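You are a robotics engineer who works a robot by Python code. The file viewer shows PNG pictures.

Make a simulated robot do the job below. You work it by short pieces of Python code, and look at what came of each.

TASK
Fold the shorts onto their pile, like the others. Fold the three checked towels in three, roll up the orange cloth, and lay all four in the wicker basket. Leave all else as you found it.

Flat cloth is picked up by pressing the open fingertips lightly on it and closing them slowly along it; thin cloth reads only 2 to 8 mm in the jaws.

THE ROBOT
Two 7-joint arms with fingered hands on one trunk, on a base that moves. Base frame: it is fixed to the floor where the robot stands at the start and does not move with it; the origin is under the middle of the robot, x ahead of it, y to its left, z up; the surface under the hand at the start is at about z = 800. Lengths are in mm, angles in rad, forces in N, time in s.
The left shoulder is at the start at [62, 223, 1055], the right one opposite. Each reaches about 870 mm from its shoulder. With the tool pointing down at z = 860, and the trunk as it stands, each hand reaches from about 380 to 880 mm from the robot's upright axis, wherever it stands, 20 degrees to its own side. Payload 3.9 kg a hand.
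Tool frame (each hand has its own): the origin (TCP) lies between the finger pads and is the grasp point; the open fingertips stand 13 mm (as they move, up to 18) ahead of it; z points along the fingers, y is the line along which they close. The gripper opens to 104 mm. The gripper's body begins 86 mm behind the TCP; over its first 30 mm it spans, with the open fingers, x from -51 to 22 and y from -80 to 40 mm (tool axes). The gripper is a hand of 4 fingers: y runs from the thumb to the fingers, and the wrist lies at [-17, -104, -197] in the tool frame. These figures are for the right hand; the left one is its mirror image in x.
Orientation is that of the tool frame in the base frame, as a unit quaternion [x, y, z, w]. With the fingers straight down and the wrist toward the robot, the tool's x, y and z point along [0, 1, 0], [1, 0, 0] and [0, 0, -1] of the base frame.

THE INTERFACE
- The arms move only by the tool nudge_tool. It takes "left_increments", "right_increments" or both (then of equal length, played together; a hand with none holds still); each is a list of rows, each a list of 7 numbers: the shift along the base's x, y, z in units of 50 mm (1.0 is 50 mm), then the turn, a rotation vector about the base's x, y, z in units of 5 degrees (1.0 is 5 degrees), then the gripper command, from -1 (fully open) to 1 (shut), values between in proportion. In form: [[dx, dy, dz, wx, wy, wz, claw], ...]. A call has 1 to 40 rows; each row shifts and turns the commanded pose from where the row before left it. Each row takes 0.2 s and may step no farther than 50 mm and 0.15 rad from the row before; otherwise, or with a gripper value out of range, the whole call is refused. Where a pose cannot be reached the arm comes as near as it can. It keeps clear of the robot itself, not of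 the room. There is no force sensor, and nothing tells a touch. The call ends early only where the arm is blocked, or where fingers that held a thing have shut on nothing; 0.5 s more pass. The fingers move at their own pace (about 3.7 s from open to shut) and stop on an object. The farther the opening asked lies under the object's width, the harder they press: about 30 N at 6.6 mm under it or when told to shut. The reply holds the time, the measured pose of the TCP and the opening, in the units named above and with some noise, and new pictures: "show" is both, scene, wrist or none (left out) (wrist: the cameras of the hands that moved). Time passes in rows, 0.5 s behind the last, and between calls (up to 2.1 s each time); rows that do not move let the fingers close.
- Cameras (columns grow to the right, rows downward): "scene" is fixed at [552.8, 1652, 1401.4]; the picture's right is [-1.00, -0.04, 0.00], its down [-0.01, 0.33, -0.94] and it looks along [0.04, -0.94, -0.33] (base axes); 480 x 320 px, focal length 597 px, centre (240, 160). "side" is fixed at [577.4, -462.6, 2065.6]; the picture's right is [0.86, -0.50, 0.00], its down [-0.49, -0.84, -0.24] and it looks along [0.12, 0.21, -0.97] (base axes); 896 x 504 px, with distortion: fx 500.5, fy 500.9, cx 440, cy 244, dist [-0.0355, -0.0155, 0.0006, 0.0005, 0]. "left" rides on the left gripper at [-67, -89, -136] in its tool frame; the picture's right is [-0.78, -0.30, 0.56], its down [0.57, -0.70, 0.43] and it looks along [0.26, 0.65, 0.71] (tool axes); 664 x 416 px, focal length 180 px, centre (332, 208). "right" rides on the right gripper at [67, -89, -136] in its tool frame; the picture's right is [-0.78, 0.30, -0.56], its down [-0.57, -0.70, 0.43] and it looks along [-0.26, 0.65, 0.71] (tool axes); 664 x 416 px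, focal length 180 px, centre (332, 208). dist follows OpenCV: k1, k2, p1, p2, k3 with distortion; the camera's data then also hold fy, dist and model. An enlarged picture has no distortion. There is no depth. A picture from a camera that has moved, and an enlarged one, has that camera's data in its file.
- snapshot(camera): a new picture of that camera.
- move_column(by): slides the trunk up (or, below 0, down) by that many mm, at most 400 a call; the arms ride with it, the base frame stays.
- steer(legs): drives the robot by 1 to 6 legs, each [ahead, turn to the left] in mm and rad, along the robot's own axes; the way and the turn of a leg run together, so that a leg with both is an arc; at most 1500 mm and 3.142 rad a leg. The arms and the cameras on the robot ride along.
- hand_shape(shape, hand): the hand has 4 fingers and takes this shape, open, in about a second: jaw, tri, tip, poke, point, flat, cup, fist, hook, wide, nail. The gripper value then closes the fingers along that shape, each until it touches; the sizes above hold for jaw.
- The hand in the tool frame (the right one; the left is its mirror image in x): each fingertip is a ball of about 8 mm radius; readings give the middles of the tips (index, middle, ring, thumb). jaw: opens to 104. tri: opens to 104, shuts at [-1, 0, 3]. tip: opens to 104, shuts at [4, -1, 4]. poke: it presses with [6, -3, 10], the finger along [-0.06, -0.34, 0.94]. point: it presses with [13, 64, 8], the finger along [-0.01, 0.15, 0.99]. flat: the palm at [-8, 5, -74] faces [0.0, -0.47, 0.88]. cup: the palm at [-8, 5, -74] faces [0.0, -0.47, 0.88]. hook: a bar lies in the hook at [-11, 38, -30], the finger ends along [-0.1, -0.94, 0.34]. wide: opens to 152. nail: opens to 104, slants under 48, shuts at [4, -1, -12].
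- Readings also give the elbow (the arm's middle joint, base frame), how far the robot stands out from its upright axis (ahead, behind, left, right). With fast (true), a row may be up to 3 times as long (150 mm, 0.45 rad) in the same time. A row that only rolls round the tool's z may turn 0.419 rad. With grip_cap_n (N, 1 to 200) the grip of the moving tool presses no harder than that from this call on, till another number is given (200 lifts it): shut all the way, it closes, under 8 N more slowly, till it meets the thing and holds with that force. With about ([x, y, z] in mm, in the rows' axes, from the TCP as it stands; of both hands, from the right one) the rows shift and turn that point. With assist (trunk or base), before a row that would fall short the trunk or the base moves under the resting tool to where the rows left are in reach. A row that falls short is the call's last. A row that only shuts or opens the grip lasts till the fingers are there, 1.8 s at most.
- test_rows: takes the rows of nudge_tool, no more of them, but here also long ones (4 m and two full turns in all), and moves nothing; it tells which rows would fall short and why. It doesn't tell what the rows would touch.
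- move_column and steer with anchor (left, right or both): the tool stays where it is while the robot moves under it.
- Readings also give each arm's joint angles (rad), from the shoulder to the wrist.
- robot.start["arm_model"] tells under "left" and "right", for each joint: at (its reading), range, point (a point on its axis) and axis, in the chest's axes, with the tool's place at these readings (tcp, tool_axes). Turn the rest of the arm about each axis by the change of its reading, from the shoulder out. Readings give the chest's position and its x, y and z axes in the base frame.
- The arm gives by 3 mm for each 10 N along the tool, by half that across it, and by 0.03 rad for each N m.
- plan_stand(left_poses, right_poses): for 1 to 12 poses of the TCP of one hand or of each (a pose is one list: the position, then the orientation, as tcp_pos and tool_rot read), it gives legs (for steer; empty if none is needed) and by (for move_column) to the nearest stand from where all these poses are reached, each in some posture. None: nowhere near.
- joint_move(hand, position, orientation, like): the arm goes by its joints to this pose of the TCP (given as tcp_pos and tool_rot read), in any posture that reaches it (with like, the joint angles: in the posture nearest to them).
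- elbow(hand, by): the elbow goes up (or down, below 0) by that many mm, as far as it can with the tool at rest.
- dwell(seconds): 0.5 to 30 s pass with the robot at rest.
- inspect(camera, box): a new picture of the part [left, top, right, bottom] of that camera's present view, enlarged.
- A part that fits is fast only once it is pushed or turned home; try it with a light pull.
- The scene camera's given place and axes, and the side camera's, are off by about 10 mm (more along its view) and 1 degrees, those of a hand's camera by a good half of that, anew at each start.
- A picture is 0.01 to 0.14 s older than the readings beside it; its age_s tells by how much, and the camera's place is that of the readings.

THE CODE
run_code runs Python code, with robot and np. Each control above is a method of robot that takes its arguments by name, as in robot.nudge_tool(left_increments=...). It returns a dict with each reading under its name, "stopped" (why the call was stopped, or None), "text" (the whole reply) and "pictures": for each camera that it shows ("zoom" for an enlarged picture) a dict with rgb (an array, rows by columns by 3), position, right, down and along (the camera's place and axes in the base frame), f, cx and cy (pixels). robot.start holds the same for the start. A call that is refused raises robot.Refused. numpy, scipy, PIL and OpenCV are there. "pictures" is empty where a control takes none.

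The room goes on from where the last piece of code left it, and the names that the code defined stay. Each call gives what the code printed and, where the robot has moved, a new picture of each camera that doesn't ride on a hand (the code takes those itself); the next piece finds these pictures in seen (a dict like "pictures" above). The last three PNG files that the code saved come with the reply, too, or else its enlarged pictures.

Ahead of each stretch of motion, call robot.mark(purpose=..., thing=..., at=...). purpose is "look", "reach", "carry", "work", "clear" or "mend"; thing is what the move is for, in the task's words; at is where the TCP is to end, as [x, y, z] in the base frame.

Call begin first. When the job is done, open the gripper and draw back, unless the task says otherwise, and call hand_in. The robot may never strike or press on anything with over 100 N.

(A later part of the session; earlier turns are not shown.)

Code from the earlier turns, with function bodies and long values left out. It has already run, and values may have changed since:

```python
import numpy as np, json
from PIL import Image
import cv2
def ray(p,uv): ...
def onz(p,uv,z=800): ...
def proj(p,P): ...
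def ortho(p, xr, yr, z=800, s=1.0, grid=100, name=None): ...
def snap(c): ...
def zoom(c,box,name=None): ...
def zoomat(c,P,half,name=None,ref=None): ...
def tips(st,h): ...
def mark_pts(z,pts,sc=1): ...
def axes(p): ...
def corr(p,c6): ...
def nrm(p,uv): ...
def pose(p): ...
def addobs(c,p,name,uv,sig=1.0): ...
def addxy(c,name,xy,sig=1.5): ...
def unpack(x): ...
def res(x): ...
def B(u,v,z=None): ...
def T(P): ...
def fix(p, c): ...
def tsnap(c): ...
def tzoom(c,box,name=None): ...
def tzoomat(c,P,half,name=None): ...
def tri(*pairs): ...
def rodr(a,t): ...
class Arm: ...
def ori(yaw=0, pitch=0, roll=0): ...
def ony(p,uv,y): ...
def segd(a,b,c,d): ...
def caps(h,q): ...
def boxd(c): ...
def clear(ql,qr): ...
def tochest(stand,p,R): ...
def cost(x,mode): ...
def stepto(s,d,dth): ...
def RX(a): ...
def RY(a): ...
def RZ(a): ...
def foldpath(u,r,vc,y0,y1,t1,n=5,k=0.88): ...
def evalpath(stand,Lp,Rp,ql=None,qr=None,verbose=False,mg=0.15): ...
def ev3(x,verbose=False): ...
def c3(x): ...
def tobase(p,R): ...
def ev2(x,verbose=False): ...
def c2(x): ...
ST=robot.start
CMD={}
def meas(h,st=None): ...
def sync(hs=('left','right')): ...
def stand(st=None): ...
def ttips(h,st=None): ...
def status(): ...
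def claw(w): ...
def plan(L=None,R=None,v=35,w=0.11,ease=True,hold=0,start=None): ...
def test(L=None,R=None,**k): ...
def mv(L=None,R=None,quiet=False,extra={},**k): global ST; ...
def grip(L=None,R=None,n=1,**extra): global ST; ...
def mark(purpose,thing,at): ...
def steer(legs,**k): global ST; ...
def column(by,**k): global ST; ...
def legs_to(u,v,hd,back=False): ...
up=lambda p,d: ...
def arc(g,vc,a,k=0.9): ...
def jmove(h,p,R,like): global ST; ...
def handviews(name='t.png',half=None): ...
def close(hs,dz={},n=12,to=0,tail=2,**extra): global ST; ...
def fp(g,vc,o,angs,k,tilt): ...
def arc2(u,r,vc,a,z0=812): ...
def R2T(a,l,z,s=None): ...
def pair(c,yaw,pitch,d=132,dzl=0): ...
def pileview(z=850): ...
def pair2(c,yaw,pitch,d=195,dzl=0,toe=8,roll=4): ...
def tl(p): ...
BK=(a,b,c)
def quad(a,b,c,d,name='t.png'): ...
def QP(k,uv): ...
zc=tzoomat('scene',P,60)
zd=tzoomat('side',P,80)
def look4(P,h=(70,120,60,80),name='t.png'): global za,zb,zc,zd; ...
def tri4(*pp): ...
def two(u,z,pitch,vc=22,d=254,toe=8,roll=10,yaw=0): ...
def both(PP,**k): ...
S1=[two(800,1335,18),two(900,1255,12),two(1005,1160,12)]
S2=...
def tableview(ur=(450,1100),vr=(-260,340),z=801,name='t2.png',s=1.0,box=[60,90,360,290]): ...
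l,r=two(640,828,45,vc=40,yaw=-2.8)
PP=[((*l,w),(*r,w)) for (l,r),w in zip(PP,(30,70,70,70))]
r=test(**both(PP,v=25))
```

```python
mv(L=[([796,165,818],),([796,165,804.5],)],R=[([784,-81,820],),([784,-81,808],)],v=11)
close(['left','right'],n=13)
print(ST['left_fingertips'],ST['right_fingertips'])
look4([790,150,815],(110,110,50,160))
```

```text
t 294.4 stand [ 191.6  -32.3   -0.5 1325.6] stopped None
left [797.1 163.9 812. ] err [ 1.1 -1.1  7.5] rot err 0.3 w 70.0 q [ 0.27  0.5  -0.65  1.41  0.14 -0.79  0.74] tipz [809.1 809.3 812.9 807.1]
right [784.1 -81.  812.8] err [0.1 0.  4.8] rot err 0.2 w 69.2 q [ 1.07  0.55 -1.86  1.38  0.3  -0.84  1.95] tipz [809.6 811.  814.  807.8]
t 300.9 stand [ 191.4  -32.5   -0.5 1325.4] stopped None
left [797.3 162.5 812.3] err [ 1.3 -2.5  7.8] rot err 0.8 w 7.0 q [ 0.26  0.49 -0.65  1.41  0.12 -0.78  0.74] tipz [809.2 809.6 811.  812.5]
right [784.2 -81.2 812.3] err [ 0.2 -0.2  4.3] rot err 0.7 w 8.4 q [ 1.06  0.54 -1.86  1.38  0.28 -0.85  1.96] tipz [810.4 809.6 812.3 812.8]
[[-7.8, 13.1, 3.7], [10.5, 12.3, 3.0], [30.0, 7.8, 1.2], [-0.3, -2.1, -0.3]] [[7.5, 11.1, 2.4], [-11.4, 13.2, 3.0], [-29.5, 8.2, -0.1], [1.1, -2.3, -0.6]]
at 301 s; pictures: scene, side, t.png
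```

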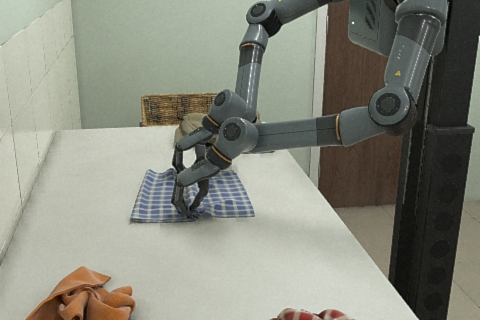

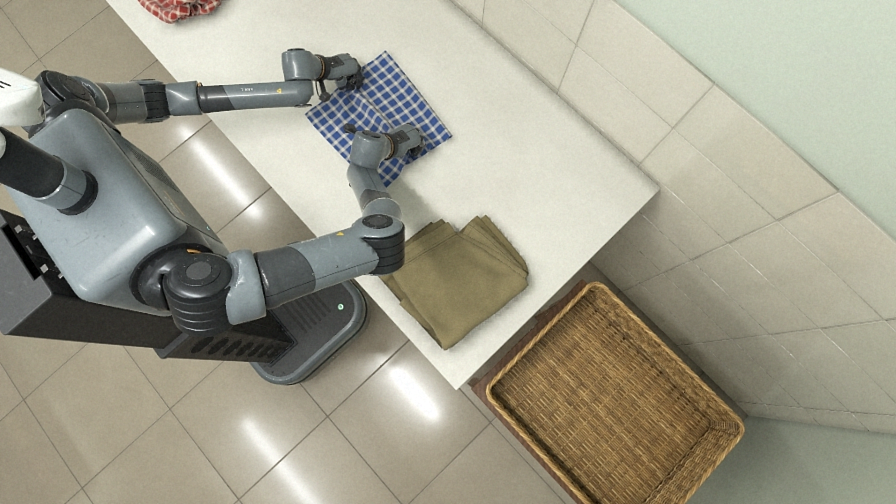

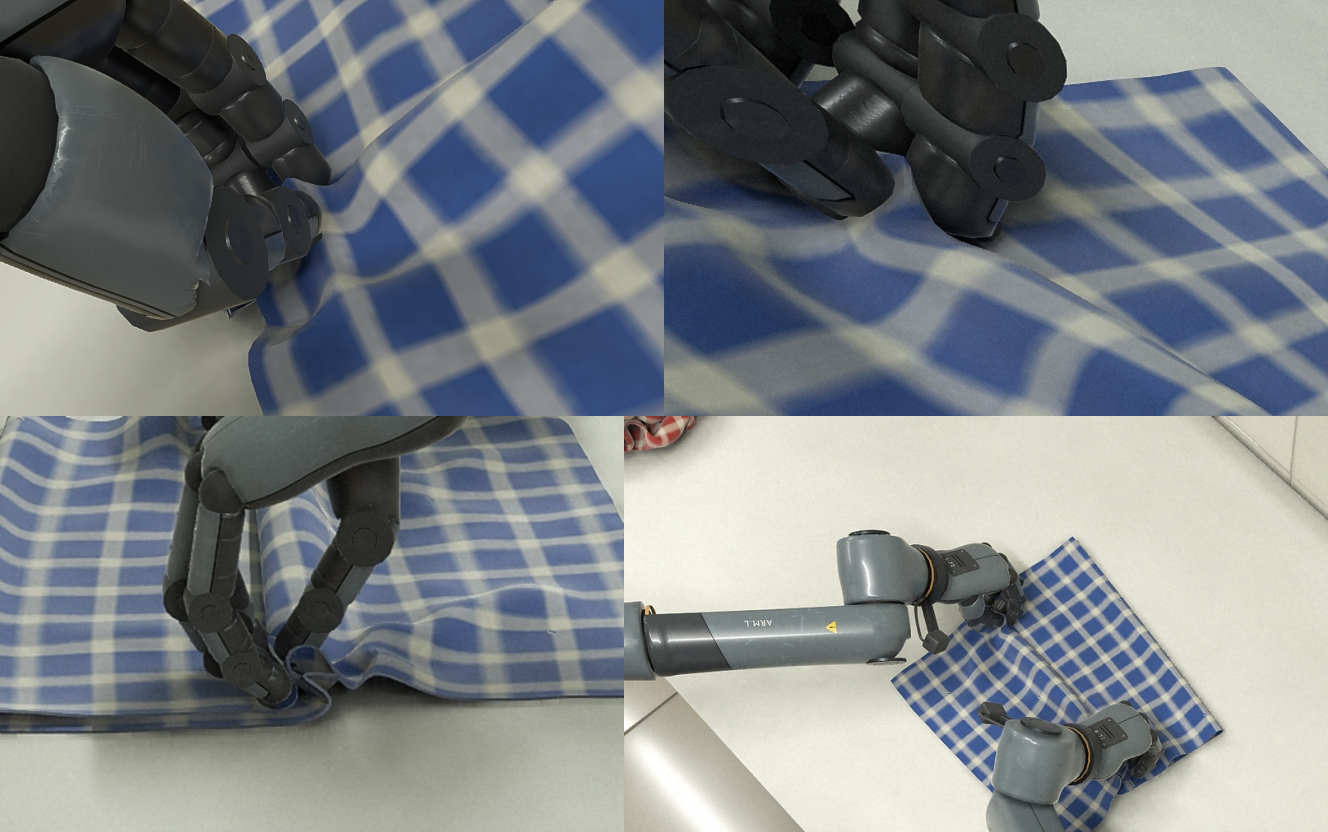

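```python
mark('work','blue checked towel',[760,42,1060])
lo_,ro_=CMD['left'][1],CMD['right'][1]
mv(L=[([796,166,880],),([770,168,1060],)],R=[([784,-82,880],),([765,-84,1060],)],v=22)
look4([770,42,980],(220,220,75,160))
```

```text
t 304.3 stand [ 193.9  -31.9   -0.5 1324.8] stopped None
left [ 770.7  167.3 1060. ] err [ 0.7 -0.7  0. ] rot err 0.1 w 5.3 q [ 0.33  0.72 -0.42  2.09  0.44 -1.42  0.7 ] tipz [1057.5 1056.7 1058.6 1059.4]
right [ 765.3  -84.2 1059.8] err [ 0.3 -0.2 -0.2] rot err 0.3 w 7.8 q [ 1.44  0.96 -1.67  2.07  0.7  -1.17  1.76] tipz [1057.9 1057.  1059.6 1060.3]
at 306 s; pictures: scene, side, t.png
```

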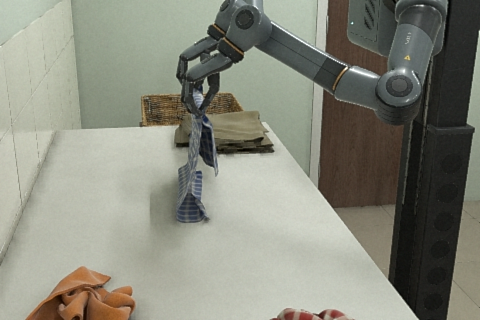

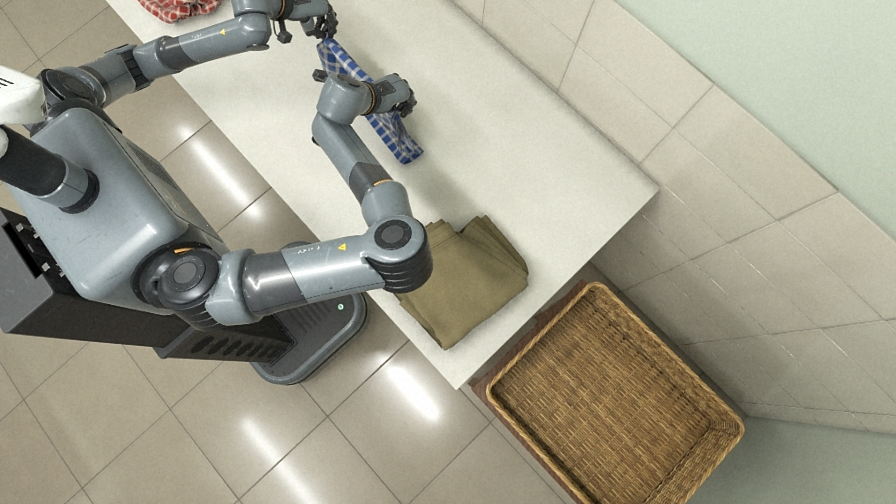

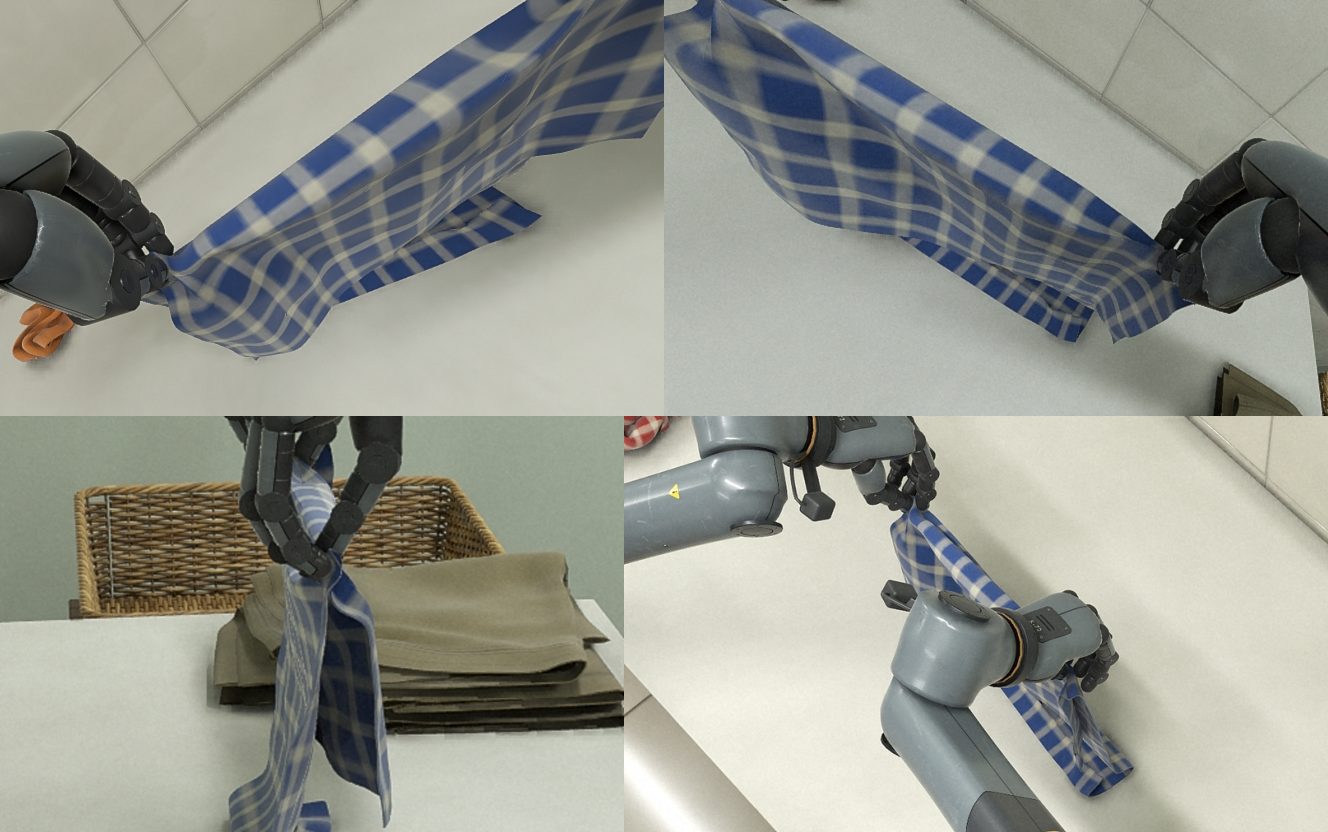

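```python
c=BK[2]; s0=tsnap('side')
print('wall corner floor',onz(c,(577,730-416),0), 'wall/floor line',onz(c,(480,655-416),0))
print('base corners',[np.round(RZ(0.5).apply(onz(s0,uv,250)-[194,-32,0])) for uv in [(300,243),(368,300),(362,325),(290,383),(255,365),(250,275)]])
z=tzoom('side',[440,330,740,500]); Image.fromarray(z['rgb']).save('t.png')
Image.fromarray(np.hstack([ortho(c,(400,1000),(-1300,-600),z=zz,s=0.9,grid=50) for zz in (781,640)])).save('t2.png')
print(tri((BK[0],(312,110)),(BK[1],(1140-664,243))), onz(BK[1],(992-664,115),640), onz(c,(505,742-416),640),onz(BK[0],(312,110),640))
```

```text
wall corner floor [ 1213.77  -1537.236     0.   ] wall/floor line [ 1183.208 -1298.024     0.   ]
base corners [array([184., 164., 250.]), array([ 233., -172.,  250.]), array([ 158., -226.,  250.]), array([-161., -208.,  250.]), array([-216.,  -75.,  250.]), array([-30., 196., 250.])]
(array([  499.34 , -1277.452,   608.71 ]), [5.7, 5.7]) [  887.613 -1211.923   640.   ] [  891.678 -1176.613   640.   ] [  514.154 -1213.628   640.   ]
at 306 s; pictures: t.png, t2.png
```

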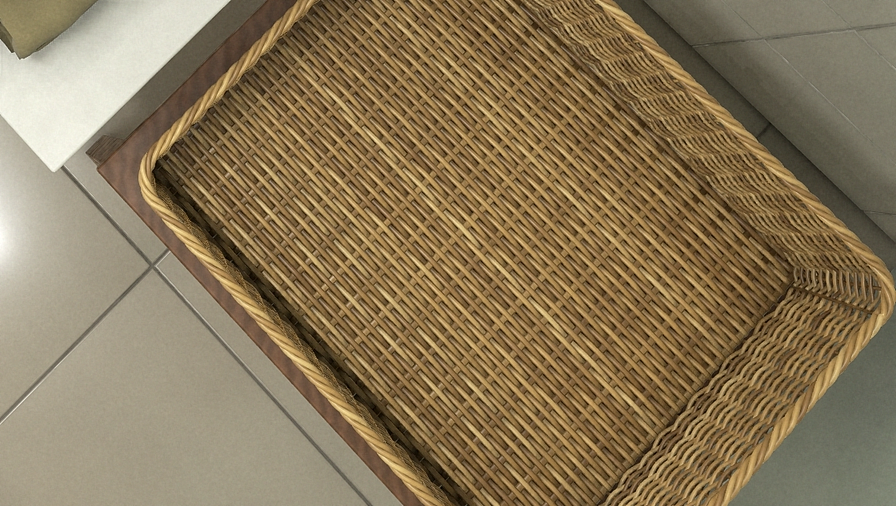

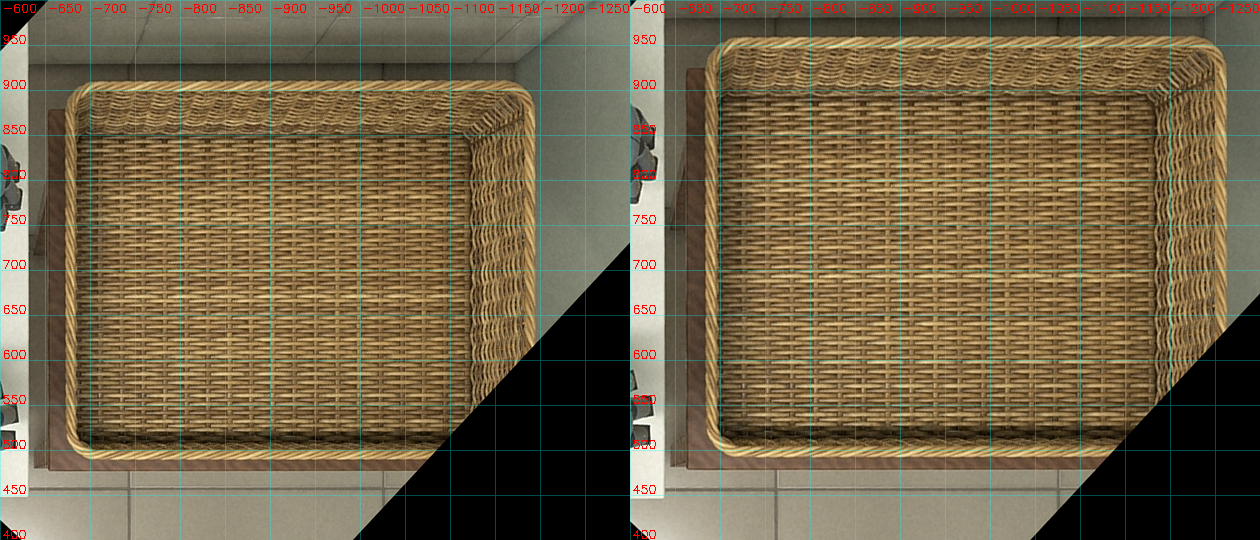

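```python
mark('carry','blue checked towel',[665,-932,1060])
PP=[two(740,1170,6,vc=0,d=252,toe=0,roll=1),two(680,1275,15,vc=-70,d=252,toe=0,roll=1)]
r=test(**both(PP,v=25))
if 'every row' in r['text']: mv(**both(PP,v=25))
```

```text
12 rows: right hand would fall short: row 12 (row 12: joint 4, 6 at its end (1 is at the shoulder); short by 3.0 mm and 0.0 rad; another posture of the arm reaches the last pose; with assist the robot looks for a place from which the rows are in reach)
left fingertips at the last pose, as now bent (base frame): [[665.0, 199.0, 1274.0], [660.0, 217.0, 1275.0], [650.0, 235.0, 1275.0], [650.0, 204.0, 1275.0]]
right fingertips at the last pose, as now bent (base frame): [[716.0, -32.0, 1275.0], [722.0, -50.0, 1275.0], [721.0, -70.0, 1277.0], [704.0, -42.0, 1274.0]]
at 306 s; pictures: scene, side
```

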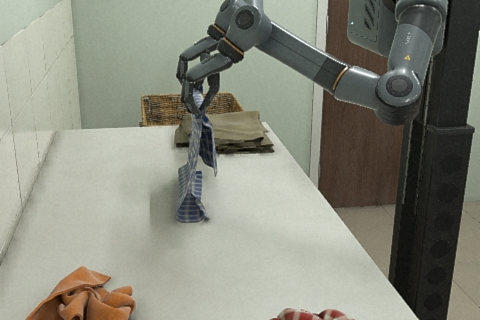

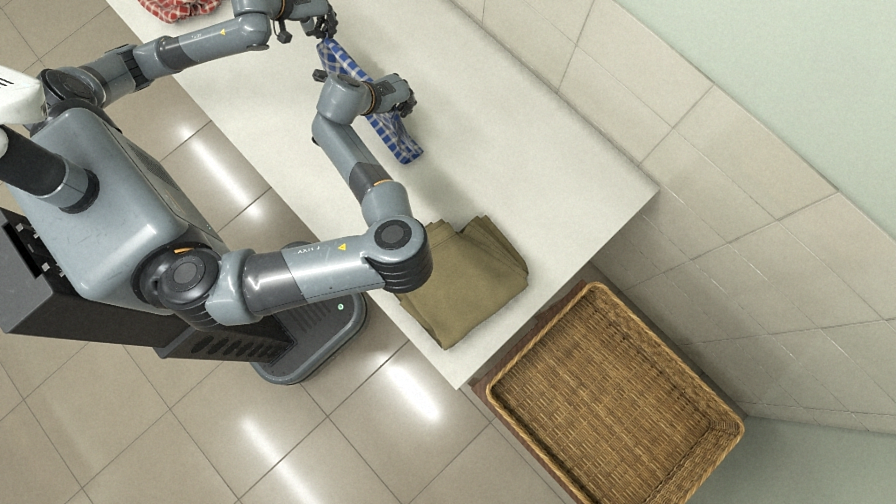

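```python
look4([680,-70,1080],(200,200,150,160))
```

```text
at 306 s; pictures: t.png
```

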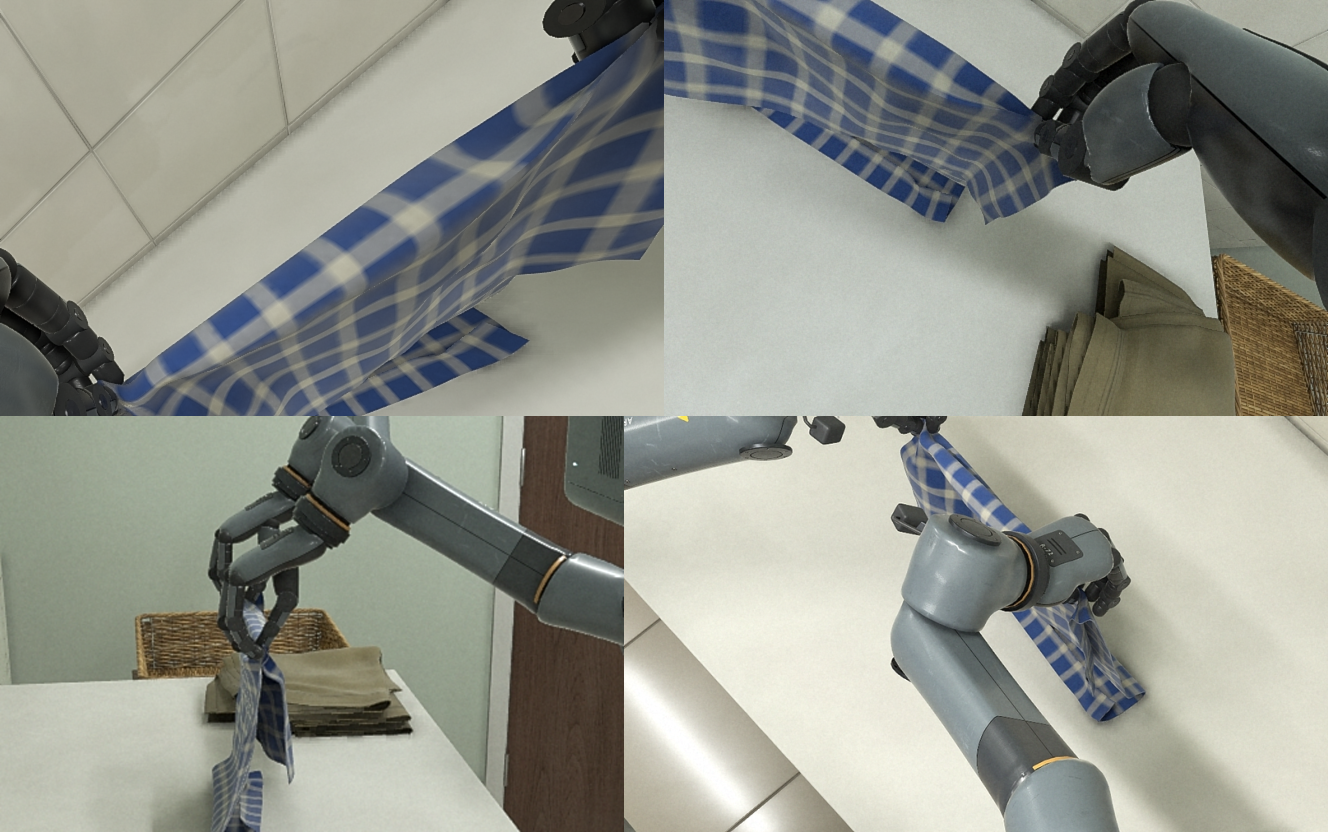

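```python
def tmv(**k):
    r=test(**k)
    if 'every row' in r['text']: return mv(**k)
    print('NOT MOVED'); return False
PP=[two(750,1170,6,vc=0,d=252,toe=0,roll=1),two(720,1275,15,vc=-70,d=252,toe=0,roll=1)]
tmv(**both(PP,v=25))
look4([720,-70,1080],(200,200,150,160))
```

```text
12 rows: every row is in reach
left fingertips at the last pose, as now bent (base frame): [[704.0, 208.0, 1274.0], [699.0, 226.0, 1275.0], [689.0, 244.0, 1275.0], [689.0, 213.0, 1275.0]]
right fingertips at the last pose, as now bent (base frame): [[755.0, -23.0, 1275.0], [761.0, -41.0, 1275.0], [760.0, -61.0, 1276.0], [743.0, -33.0, 1274.0]]
t 308.8 stand [ 194.1  -32.    -0.5 1326.1] stopped None
left [ 720.7   55.2 1274.8] err [ 0.7 -0.8 -0.2] rot err 0.4 w 3.1 q [ 0.8   0.58 -0.52  2.34  0.37 -1.96  0.99] tipz [1275.1 1274.  1274.1 1274.1]
right [ 720.3 -196.9 1274.4] err [ 0.3 -0.9 -0.6] rot err 0.2 w 7.8 q [ 1.4   1.61 -1.17  2.51  0.95 -1.2   1.43] tipz [1275.  1274.2 1276.2 1274.4]
at 310 s; pictures: scene, side, t.png
```

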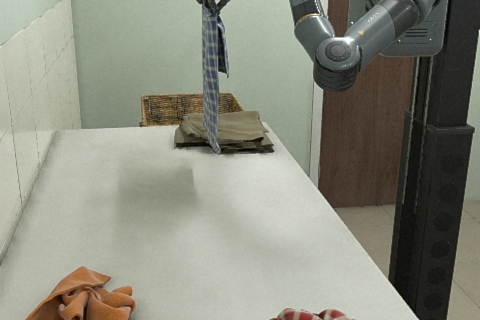

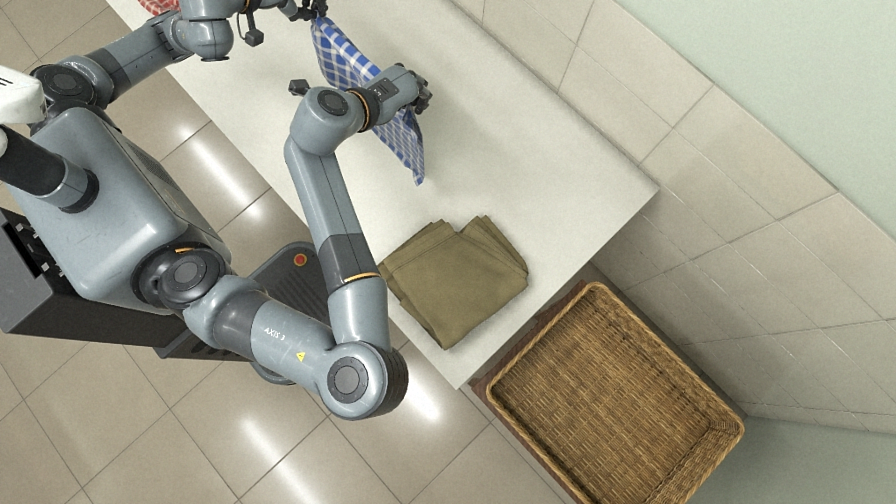

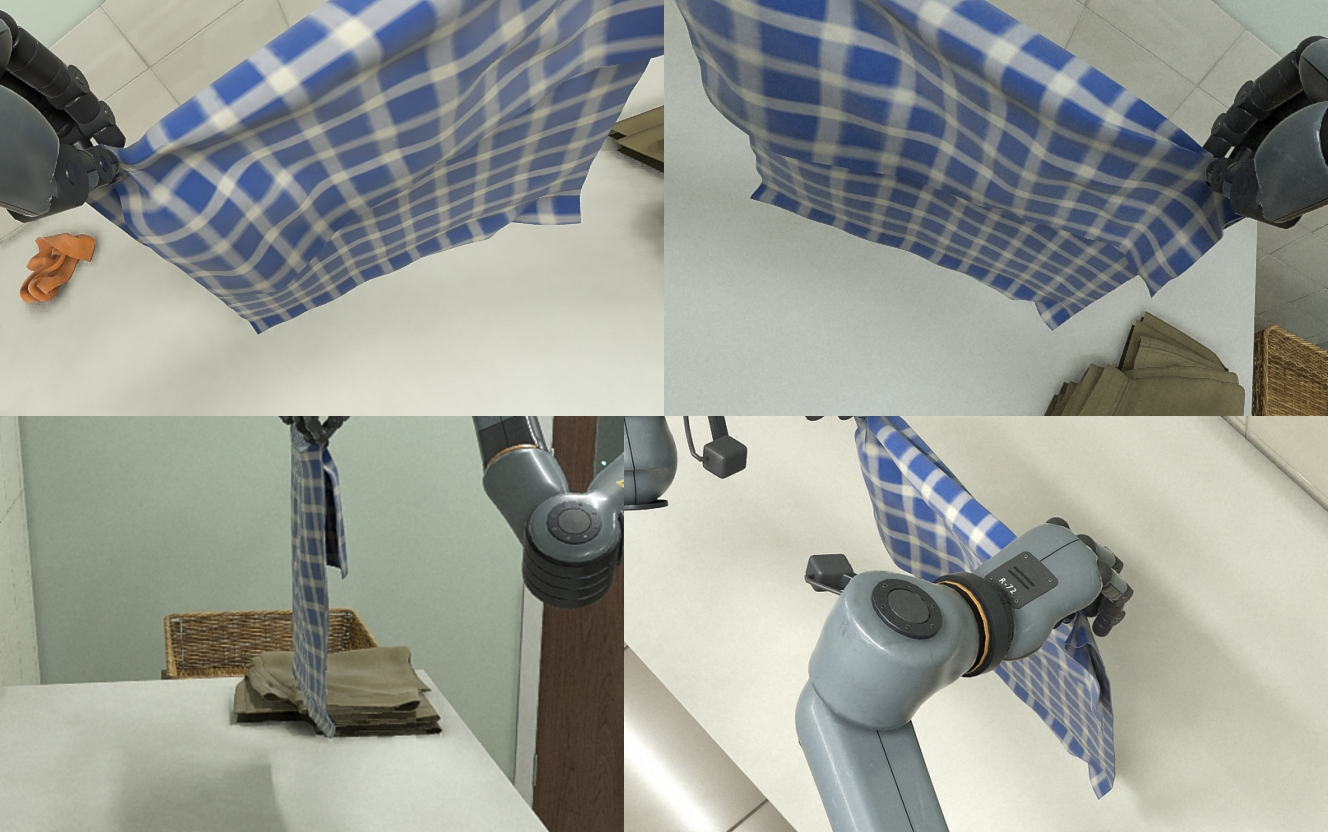

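```python
tri4((259,333),(752,198),(330,737)); tri4((581,222),(1053,329),(1100,798)); tri4((650,58),(1152,296));
print(onz(zc,QP(2,(345,577)),1100))
mark('carry','blue checked towel',[700,-925,1060])
steer([(0,-89.5),(850,0),(0,90)])
```

```text
[717.2  98.6 927.4] [0.5, 2.7, 3.3]
[ 711.3 -213.6  912.6] [1.9, 1.7, 1.0]
[ 742.  -271.6 1051.3] [6.1, 6.1]
[ 687.16    -3.187 1100.   ]
t 322.8 stand [ 170.5 -885.4    0.3 1325.8] stopped None
left [ 696.3 -791.  1275.2] err [0. 0. 0.] rot err 0.0 w 2.8 q [ 0.8   0.58 -0.52  2.34  0.36 -1.95  0.98] tipz [1275.  1274.5 1274.6 1275.5]
right [  699.2 -1043.   1274.7] err [0. 0. 0.] rot err 0.0 w 3.4 q [ 1.41  1.61 -1.18  2.51  0.95 -1.2   1.43] tipz [1273.4 1273.  1275.3 1274.5]
at 323 s; pictures: scene, side
```

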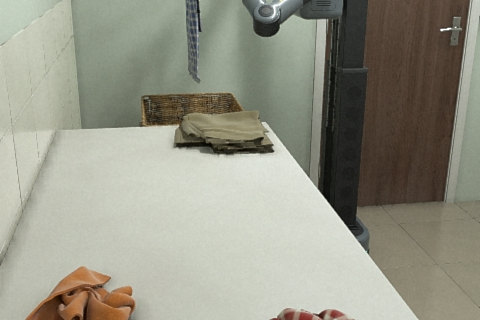

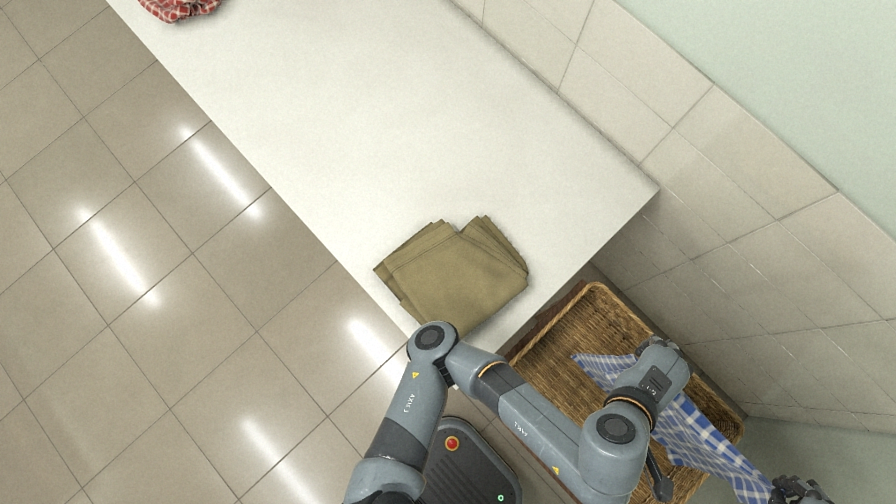

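```python
def tw(u,z,p,vc=-937): return two(u,z,p,vc=vc,d=252,toe=0,roll=2)
S1=[tw(665,1150,8,-932),tw(655,1050,4),tw(675,1012,3),tw(755,940,2),tw(850,865,2)]
S2=[tw(840,848,3),tw(770,790,6),tw(700,722,10),tw(657,692,12)]
r=test(**both(S1+S2,v=25))
if 'every row' in r['text']: mv(**both(S1,v=25))
look4([760,-932,670],(260,260,100,170))
```

```text
33 rows: every row is in reach
left fingertips at the last pose, as now bent (base frame): [[832.0, -651.0, 691.0], [828.0, -632.0, 690.0], [817.0, -615.0, 691.0], [818.0, -645.0, 692.0]]
right fingertips at the last pose, as now bent (base frame): [[885.0, -881.0, 691.0], [889.0, -900.0, 690.0], [887.0, -920.0, 692.0], [874.0, -893.0, 692.0]]
t 329.9 stand [ 170.5 -885.     0.2 1325.4] stopped None
left [ 849.9 -810.4  865. ] err [-0.1  0.6  0. ] rot err 0.2 w 2.8 q [ 0.67  0.35 -0.92  1.15  0.2  -0.88  1.03] tipz [862.2 861.6 862.5 865.6]
right [  849.9 -1063.    865.3] err [-0.1 -0.   0.3] rot err 0.3 w 3.6 q [ 0.55  0.52 -0.79  1.26  0.29 -0.83  0.85] tipz [861.6 860.9 864.3 865.3]
at 330 s; pictures: scene, side, t.png
```

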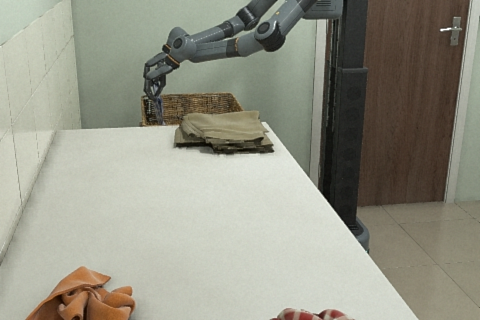

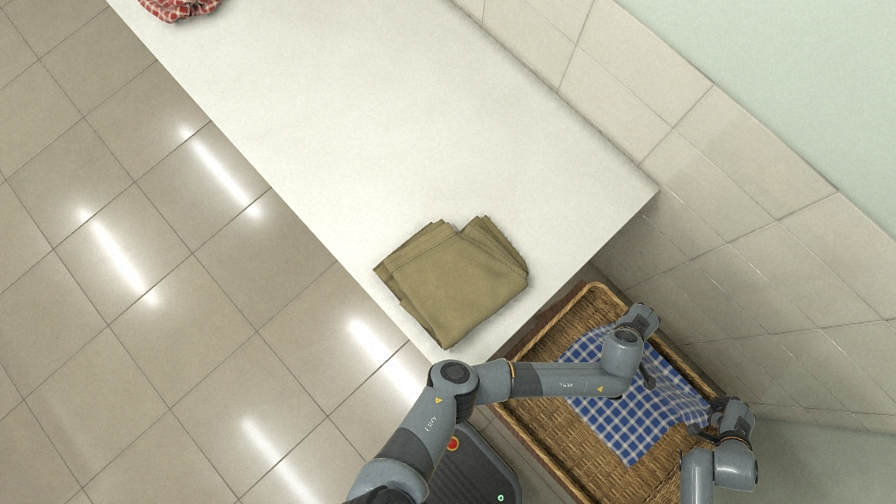

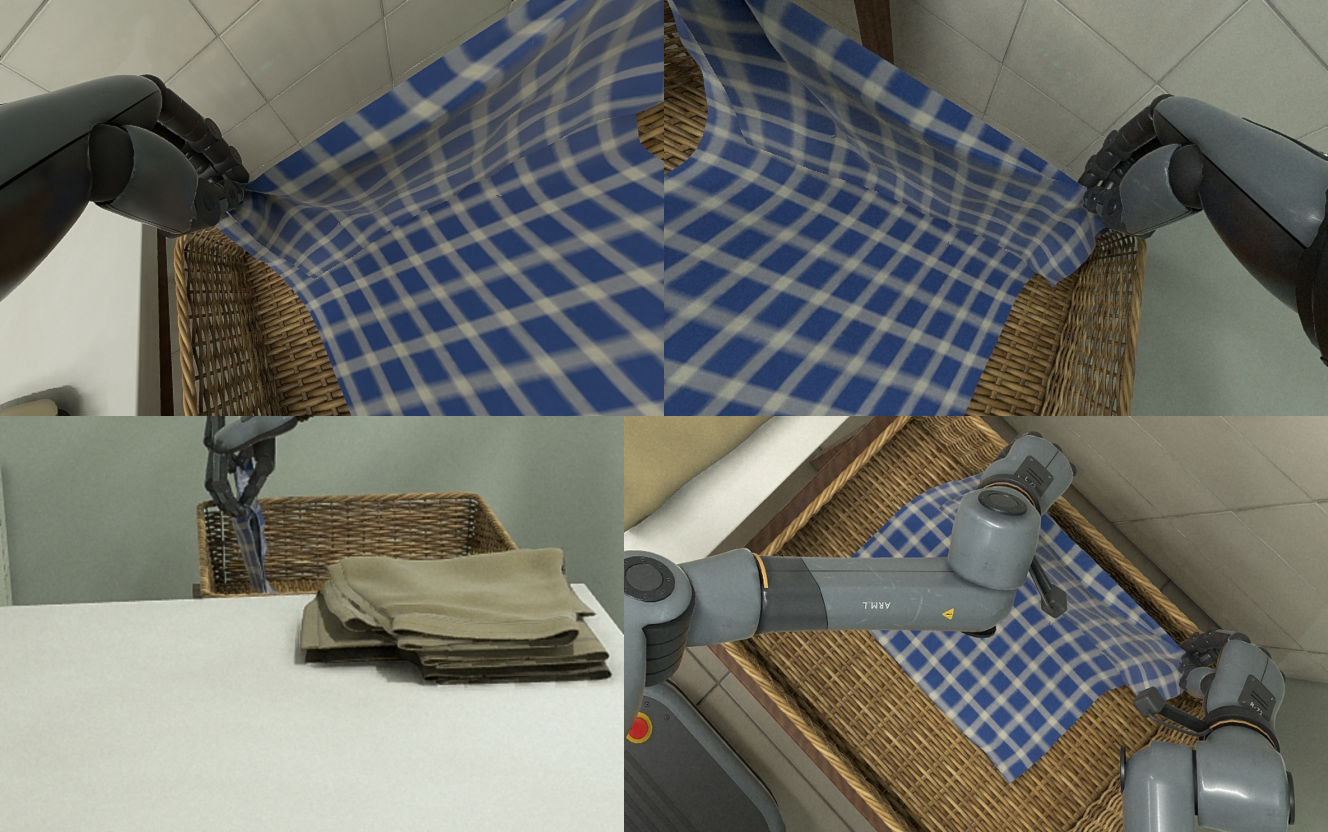

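```python
pl,pr_=tsnap('left'),tsnap('right')
def ncc(p,q,ur,vr,z):
    A=ortho(p,ur,vr,z=z,s=1,grid=0).astype(float); B_=ortho(q,ur,vr,z=z,s=1,grid=0).astype(float)
    m=(A.sum(2)>0)&(B_.sum(2)>0); A=A[...,0][m];B_=B_[...,0][m]; return np.corrcoef(A,B_)[0,1]
print([(z,round(ncc(pl,pr_,(700,790),(-1000,-870),z),2)) for z in range(630,700,5)])
Image.fromarray(np.hstack([ortho(p,(560,900),(-1150,-720),z=665,s=1,grid=50) for p in (pl,pr_,zd)])).save('t.png')
```

```text
[(630, np.float64(0.19)), (635, np.float64(0.34)), (640, np.float64(0.52)), (645, np.float64(0.7)), (650, np.float64(0.86)), (655, np.float64(0.93)), (660, np.float64(0.85)), (665, np.float64(0.69)), (670, np.float64(0.5)), (675, np.float64(0.32)), (680, np.float64(0.21)), (685, np.float64(0.17)), (690, np.float64(0.17)), (695, np.float64(0.18))]
at 330 s; pictures: t.png
```

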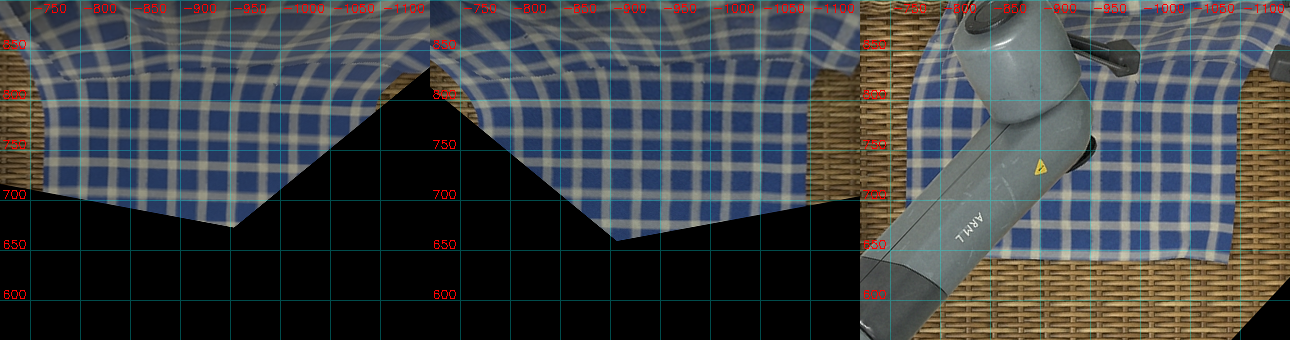

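```python
S2=[tw(818,838,2),tw(748,778,2),tw(678,710,2),tw(634,676,3)]
mark('work','blue checked towel',[634,-937,676])
tmv(**both(S2,v=20))
look4([700,-932,670],(260,260,100,170))
```

```text
16 rows: every row is in reach
left fingertips at the last pose, as now bent (base frame): [[809.0, -656.0, 672.0], [805.0, -638.0, 672.0], [795.0, -620.0, 674.0], [796.0, -650.0, 676.0]]
right fingertips at the last pose, as now bent (base frame): [[862.0, -886.0, 673.0], [866.0, -905.0, 672.0], [865.0, -925.0, 675.0], [852.0, -898.0, 676.0]]
t 333.7 stand [ 168.2 -884.8    0.2 1326.7] stopped None
left [ 636.4 -811.7  682. ] err [ 2.4 -0.7  6. ] rot err 0.6 w 2.8 q [ 0.15  0.33 -1.05  1.14 -0.56 -0.65  1.56] tipz [679.5 678.8 679.6 681.9]
right [  636.3 -1061.3   682.2] err [2.3 1.7 6.2] rot err 0.8 w 3.6 q [-0.04  0.4  -0.74  1.23 -0.52 -0.46  1.26] tipz [678.9 678.1 681.2 682.1]
at 334 s; pictures: scene, side, t.png
```

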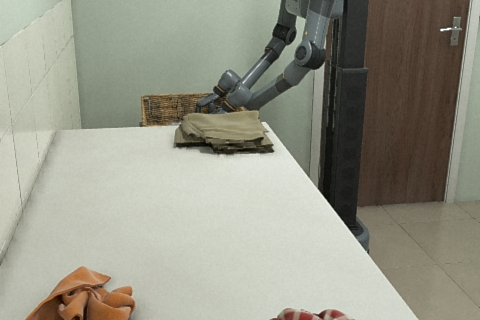

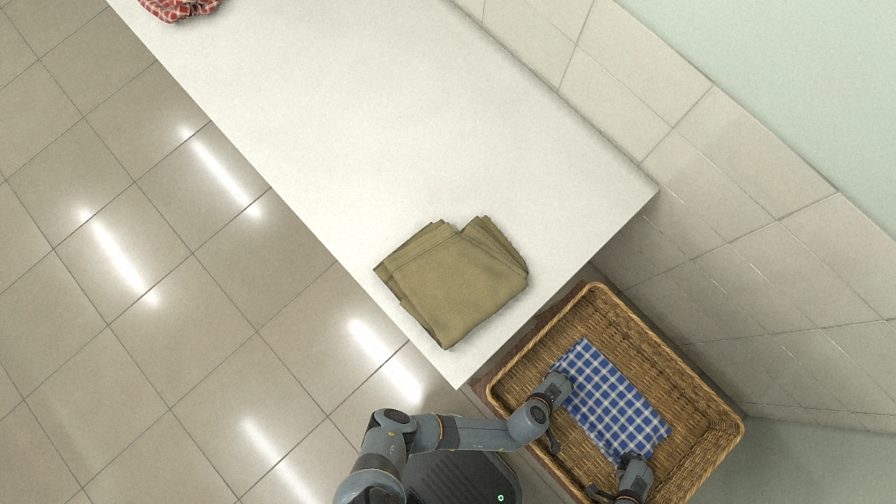

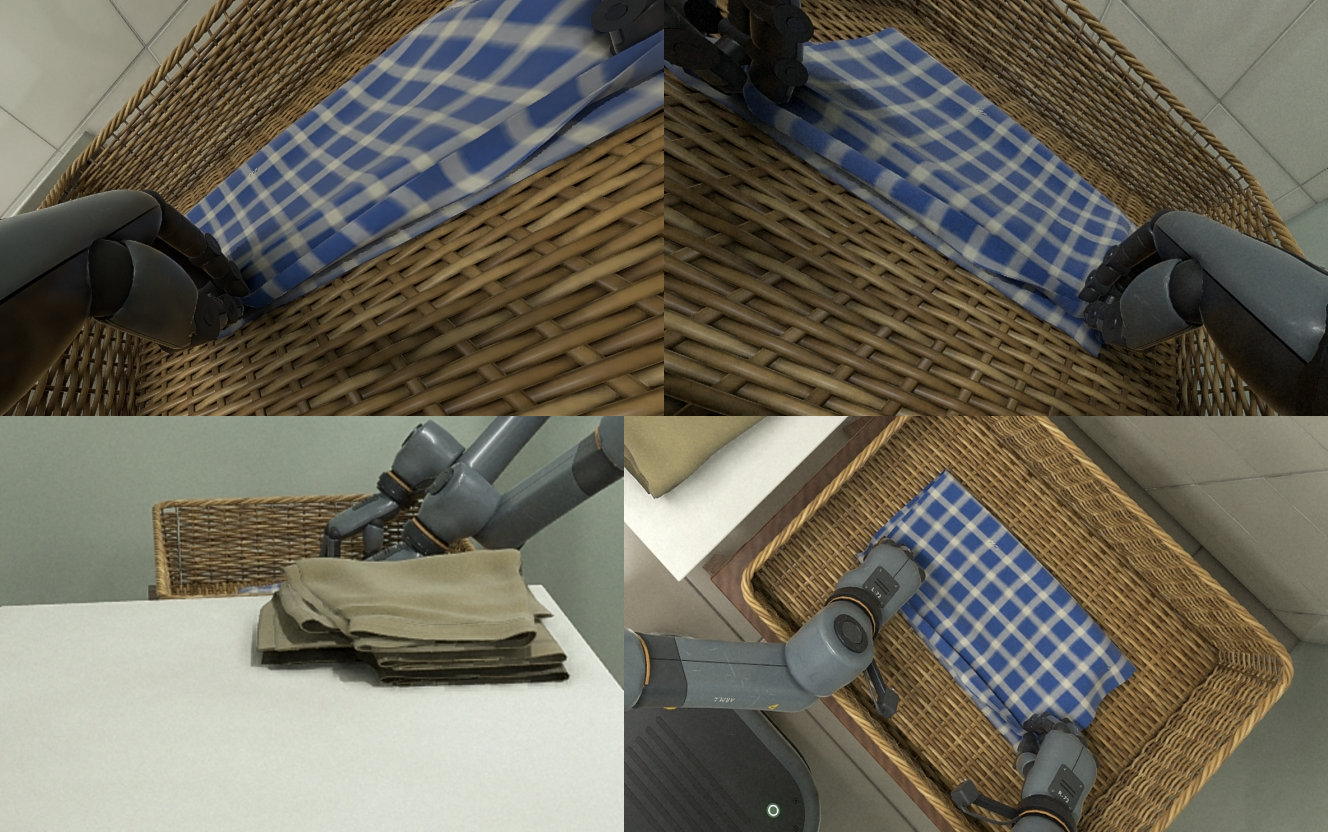

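```python
mark('clear','blue checked towel',[680,-937,930])
l,r=tw(628,690,4)
mv(L=[(*l,30)],R=[(*r,30)],v=4,hold=2,quiet=True)
PP=[tw(625,740,4),tw(660,860,6),tw(670,960,8)]
tmv(**both(PP,v=30))
look4([720,-932,670],(200,200,100,170))
ortho(zd,(480,920),(-1200,-660),z=668,s=1.5,grid=50,name='t2.png');
```

```text
11 rows: every row is in reach
left fingertips at the last pose, as now bent (base frame): [[856.0, -646.0, 959.0], [852.0, -627.0, 958.0], [847.0, -607.0, 962.0], [809.0, -648.0, 953.0]]
right fingertips at the last pose, as now bent (base frame): [[909.0, -874.0, 959.0], [913.0, -894.0, 959.0], [917.0, -914.0, 962.0], [865.0, -894.0, 954.0]]
t 338.0 stand [ 170.3 -885.     0.2 1325.8] stopped None
left [ 669.7 -810.3  959.8] err [-0.3  0.7 -0.2] rot err 0.2 w 30.8 q [ 0.21  0.59 -0.89  2.08 -0.15 -1.29  1.12] tipz [958.9 958.8 962.3 953.4]
right [  669.8 -1062.3   960.1] err [-0.2  0.7  0.1] rot err 0.3 w 29.1 q [ 0.01  0.8  -0.65  2.18 -0.   -1.12  1.01] tipz [960.1 958.5 961.8 953.9]
at 338 s; pictures: scene, side, t.png, t2.png
```

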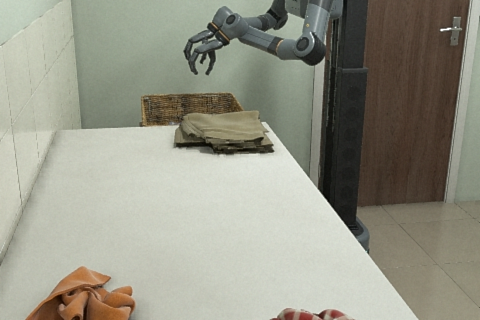

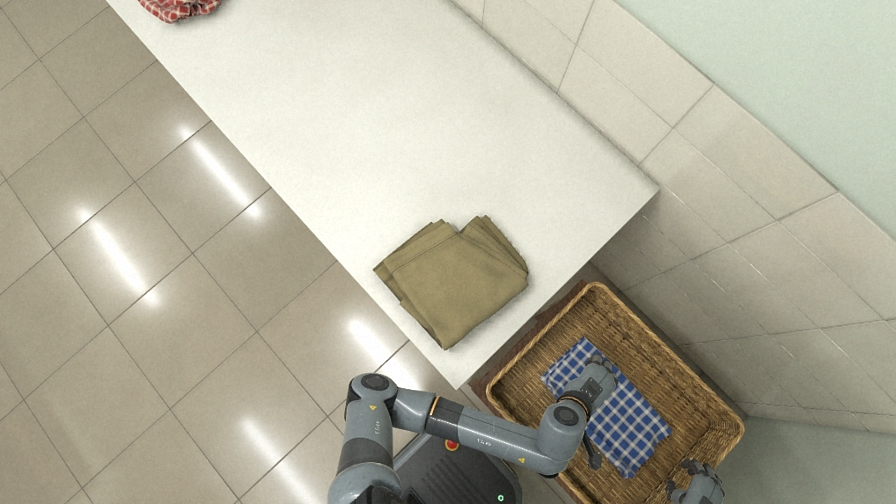

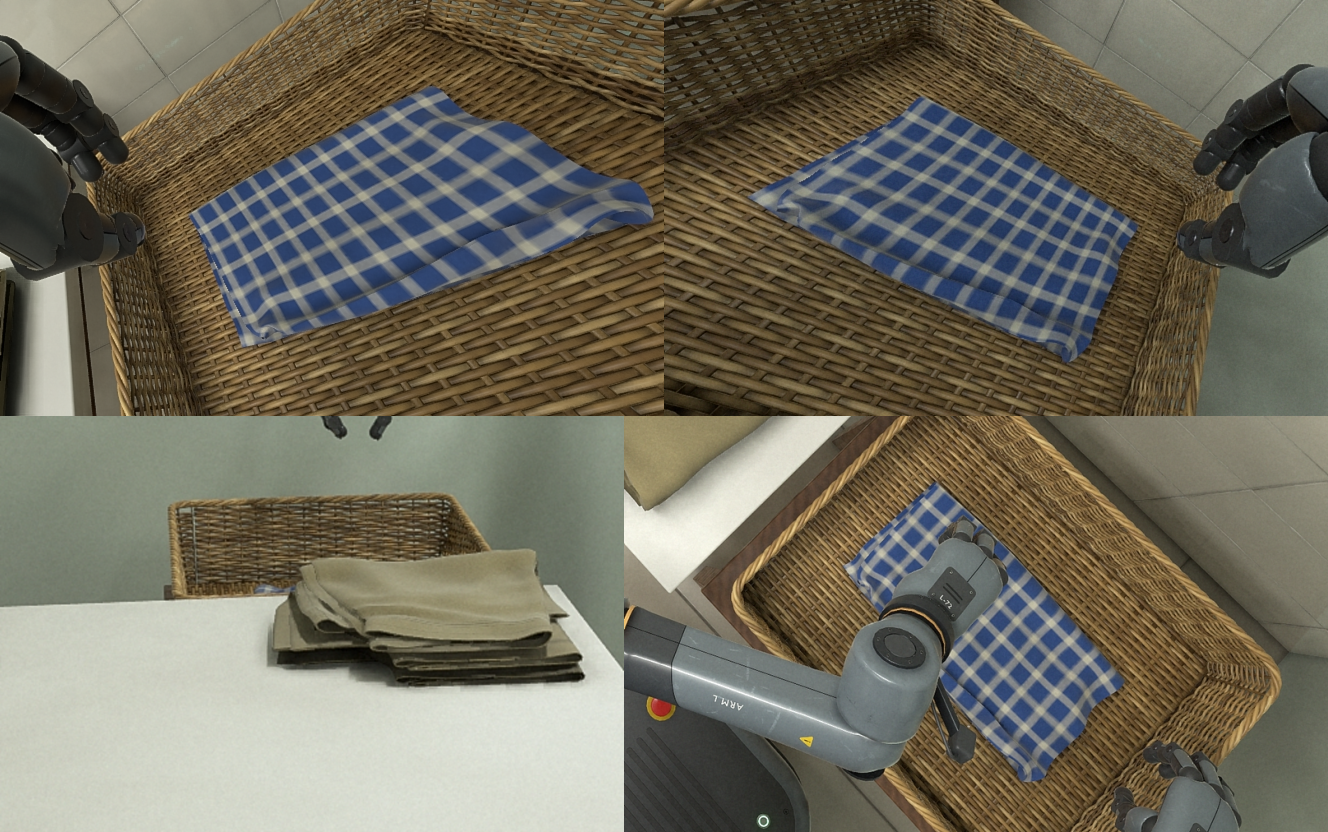

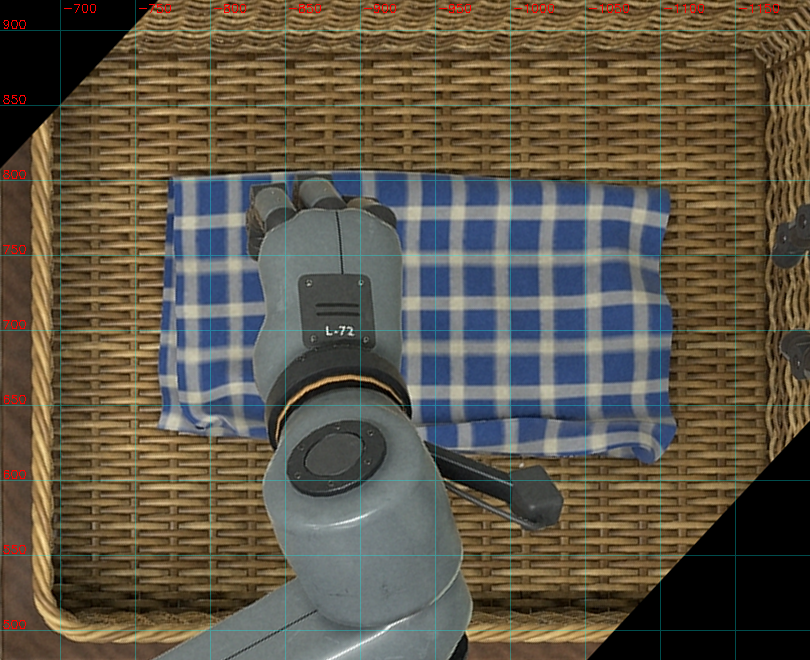

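```python
mark('reach','red checked towel',[600,720,960])
steer([(0,88.5),(1150,0),(0,-48)])
handviews()
```

```text
t 350.1 stand [ 184.5  255.7   40.4 1326. ] stopped None
left [517.5 634.8 959.3] err [0. 0. 0.] rot err 0.0 w 30.8 q [ 0.21  0.59 -0.89  2.08 -0.15 -1.29  1.12] tipz [958.5 958.3 961.8 952.9]
right [680.8 442.8 960. ] err [0. 0. 0.] rot err 0.0 w 29.1 q [ 0.01  0.79 -0.65  2.18 -0.01 -1.12  1.01] tipz [960.  958.5 961.8 953.7]
at 350 s; pictures: scene, side, t.png
```

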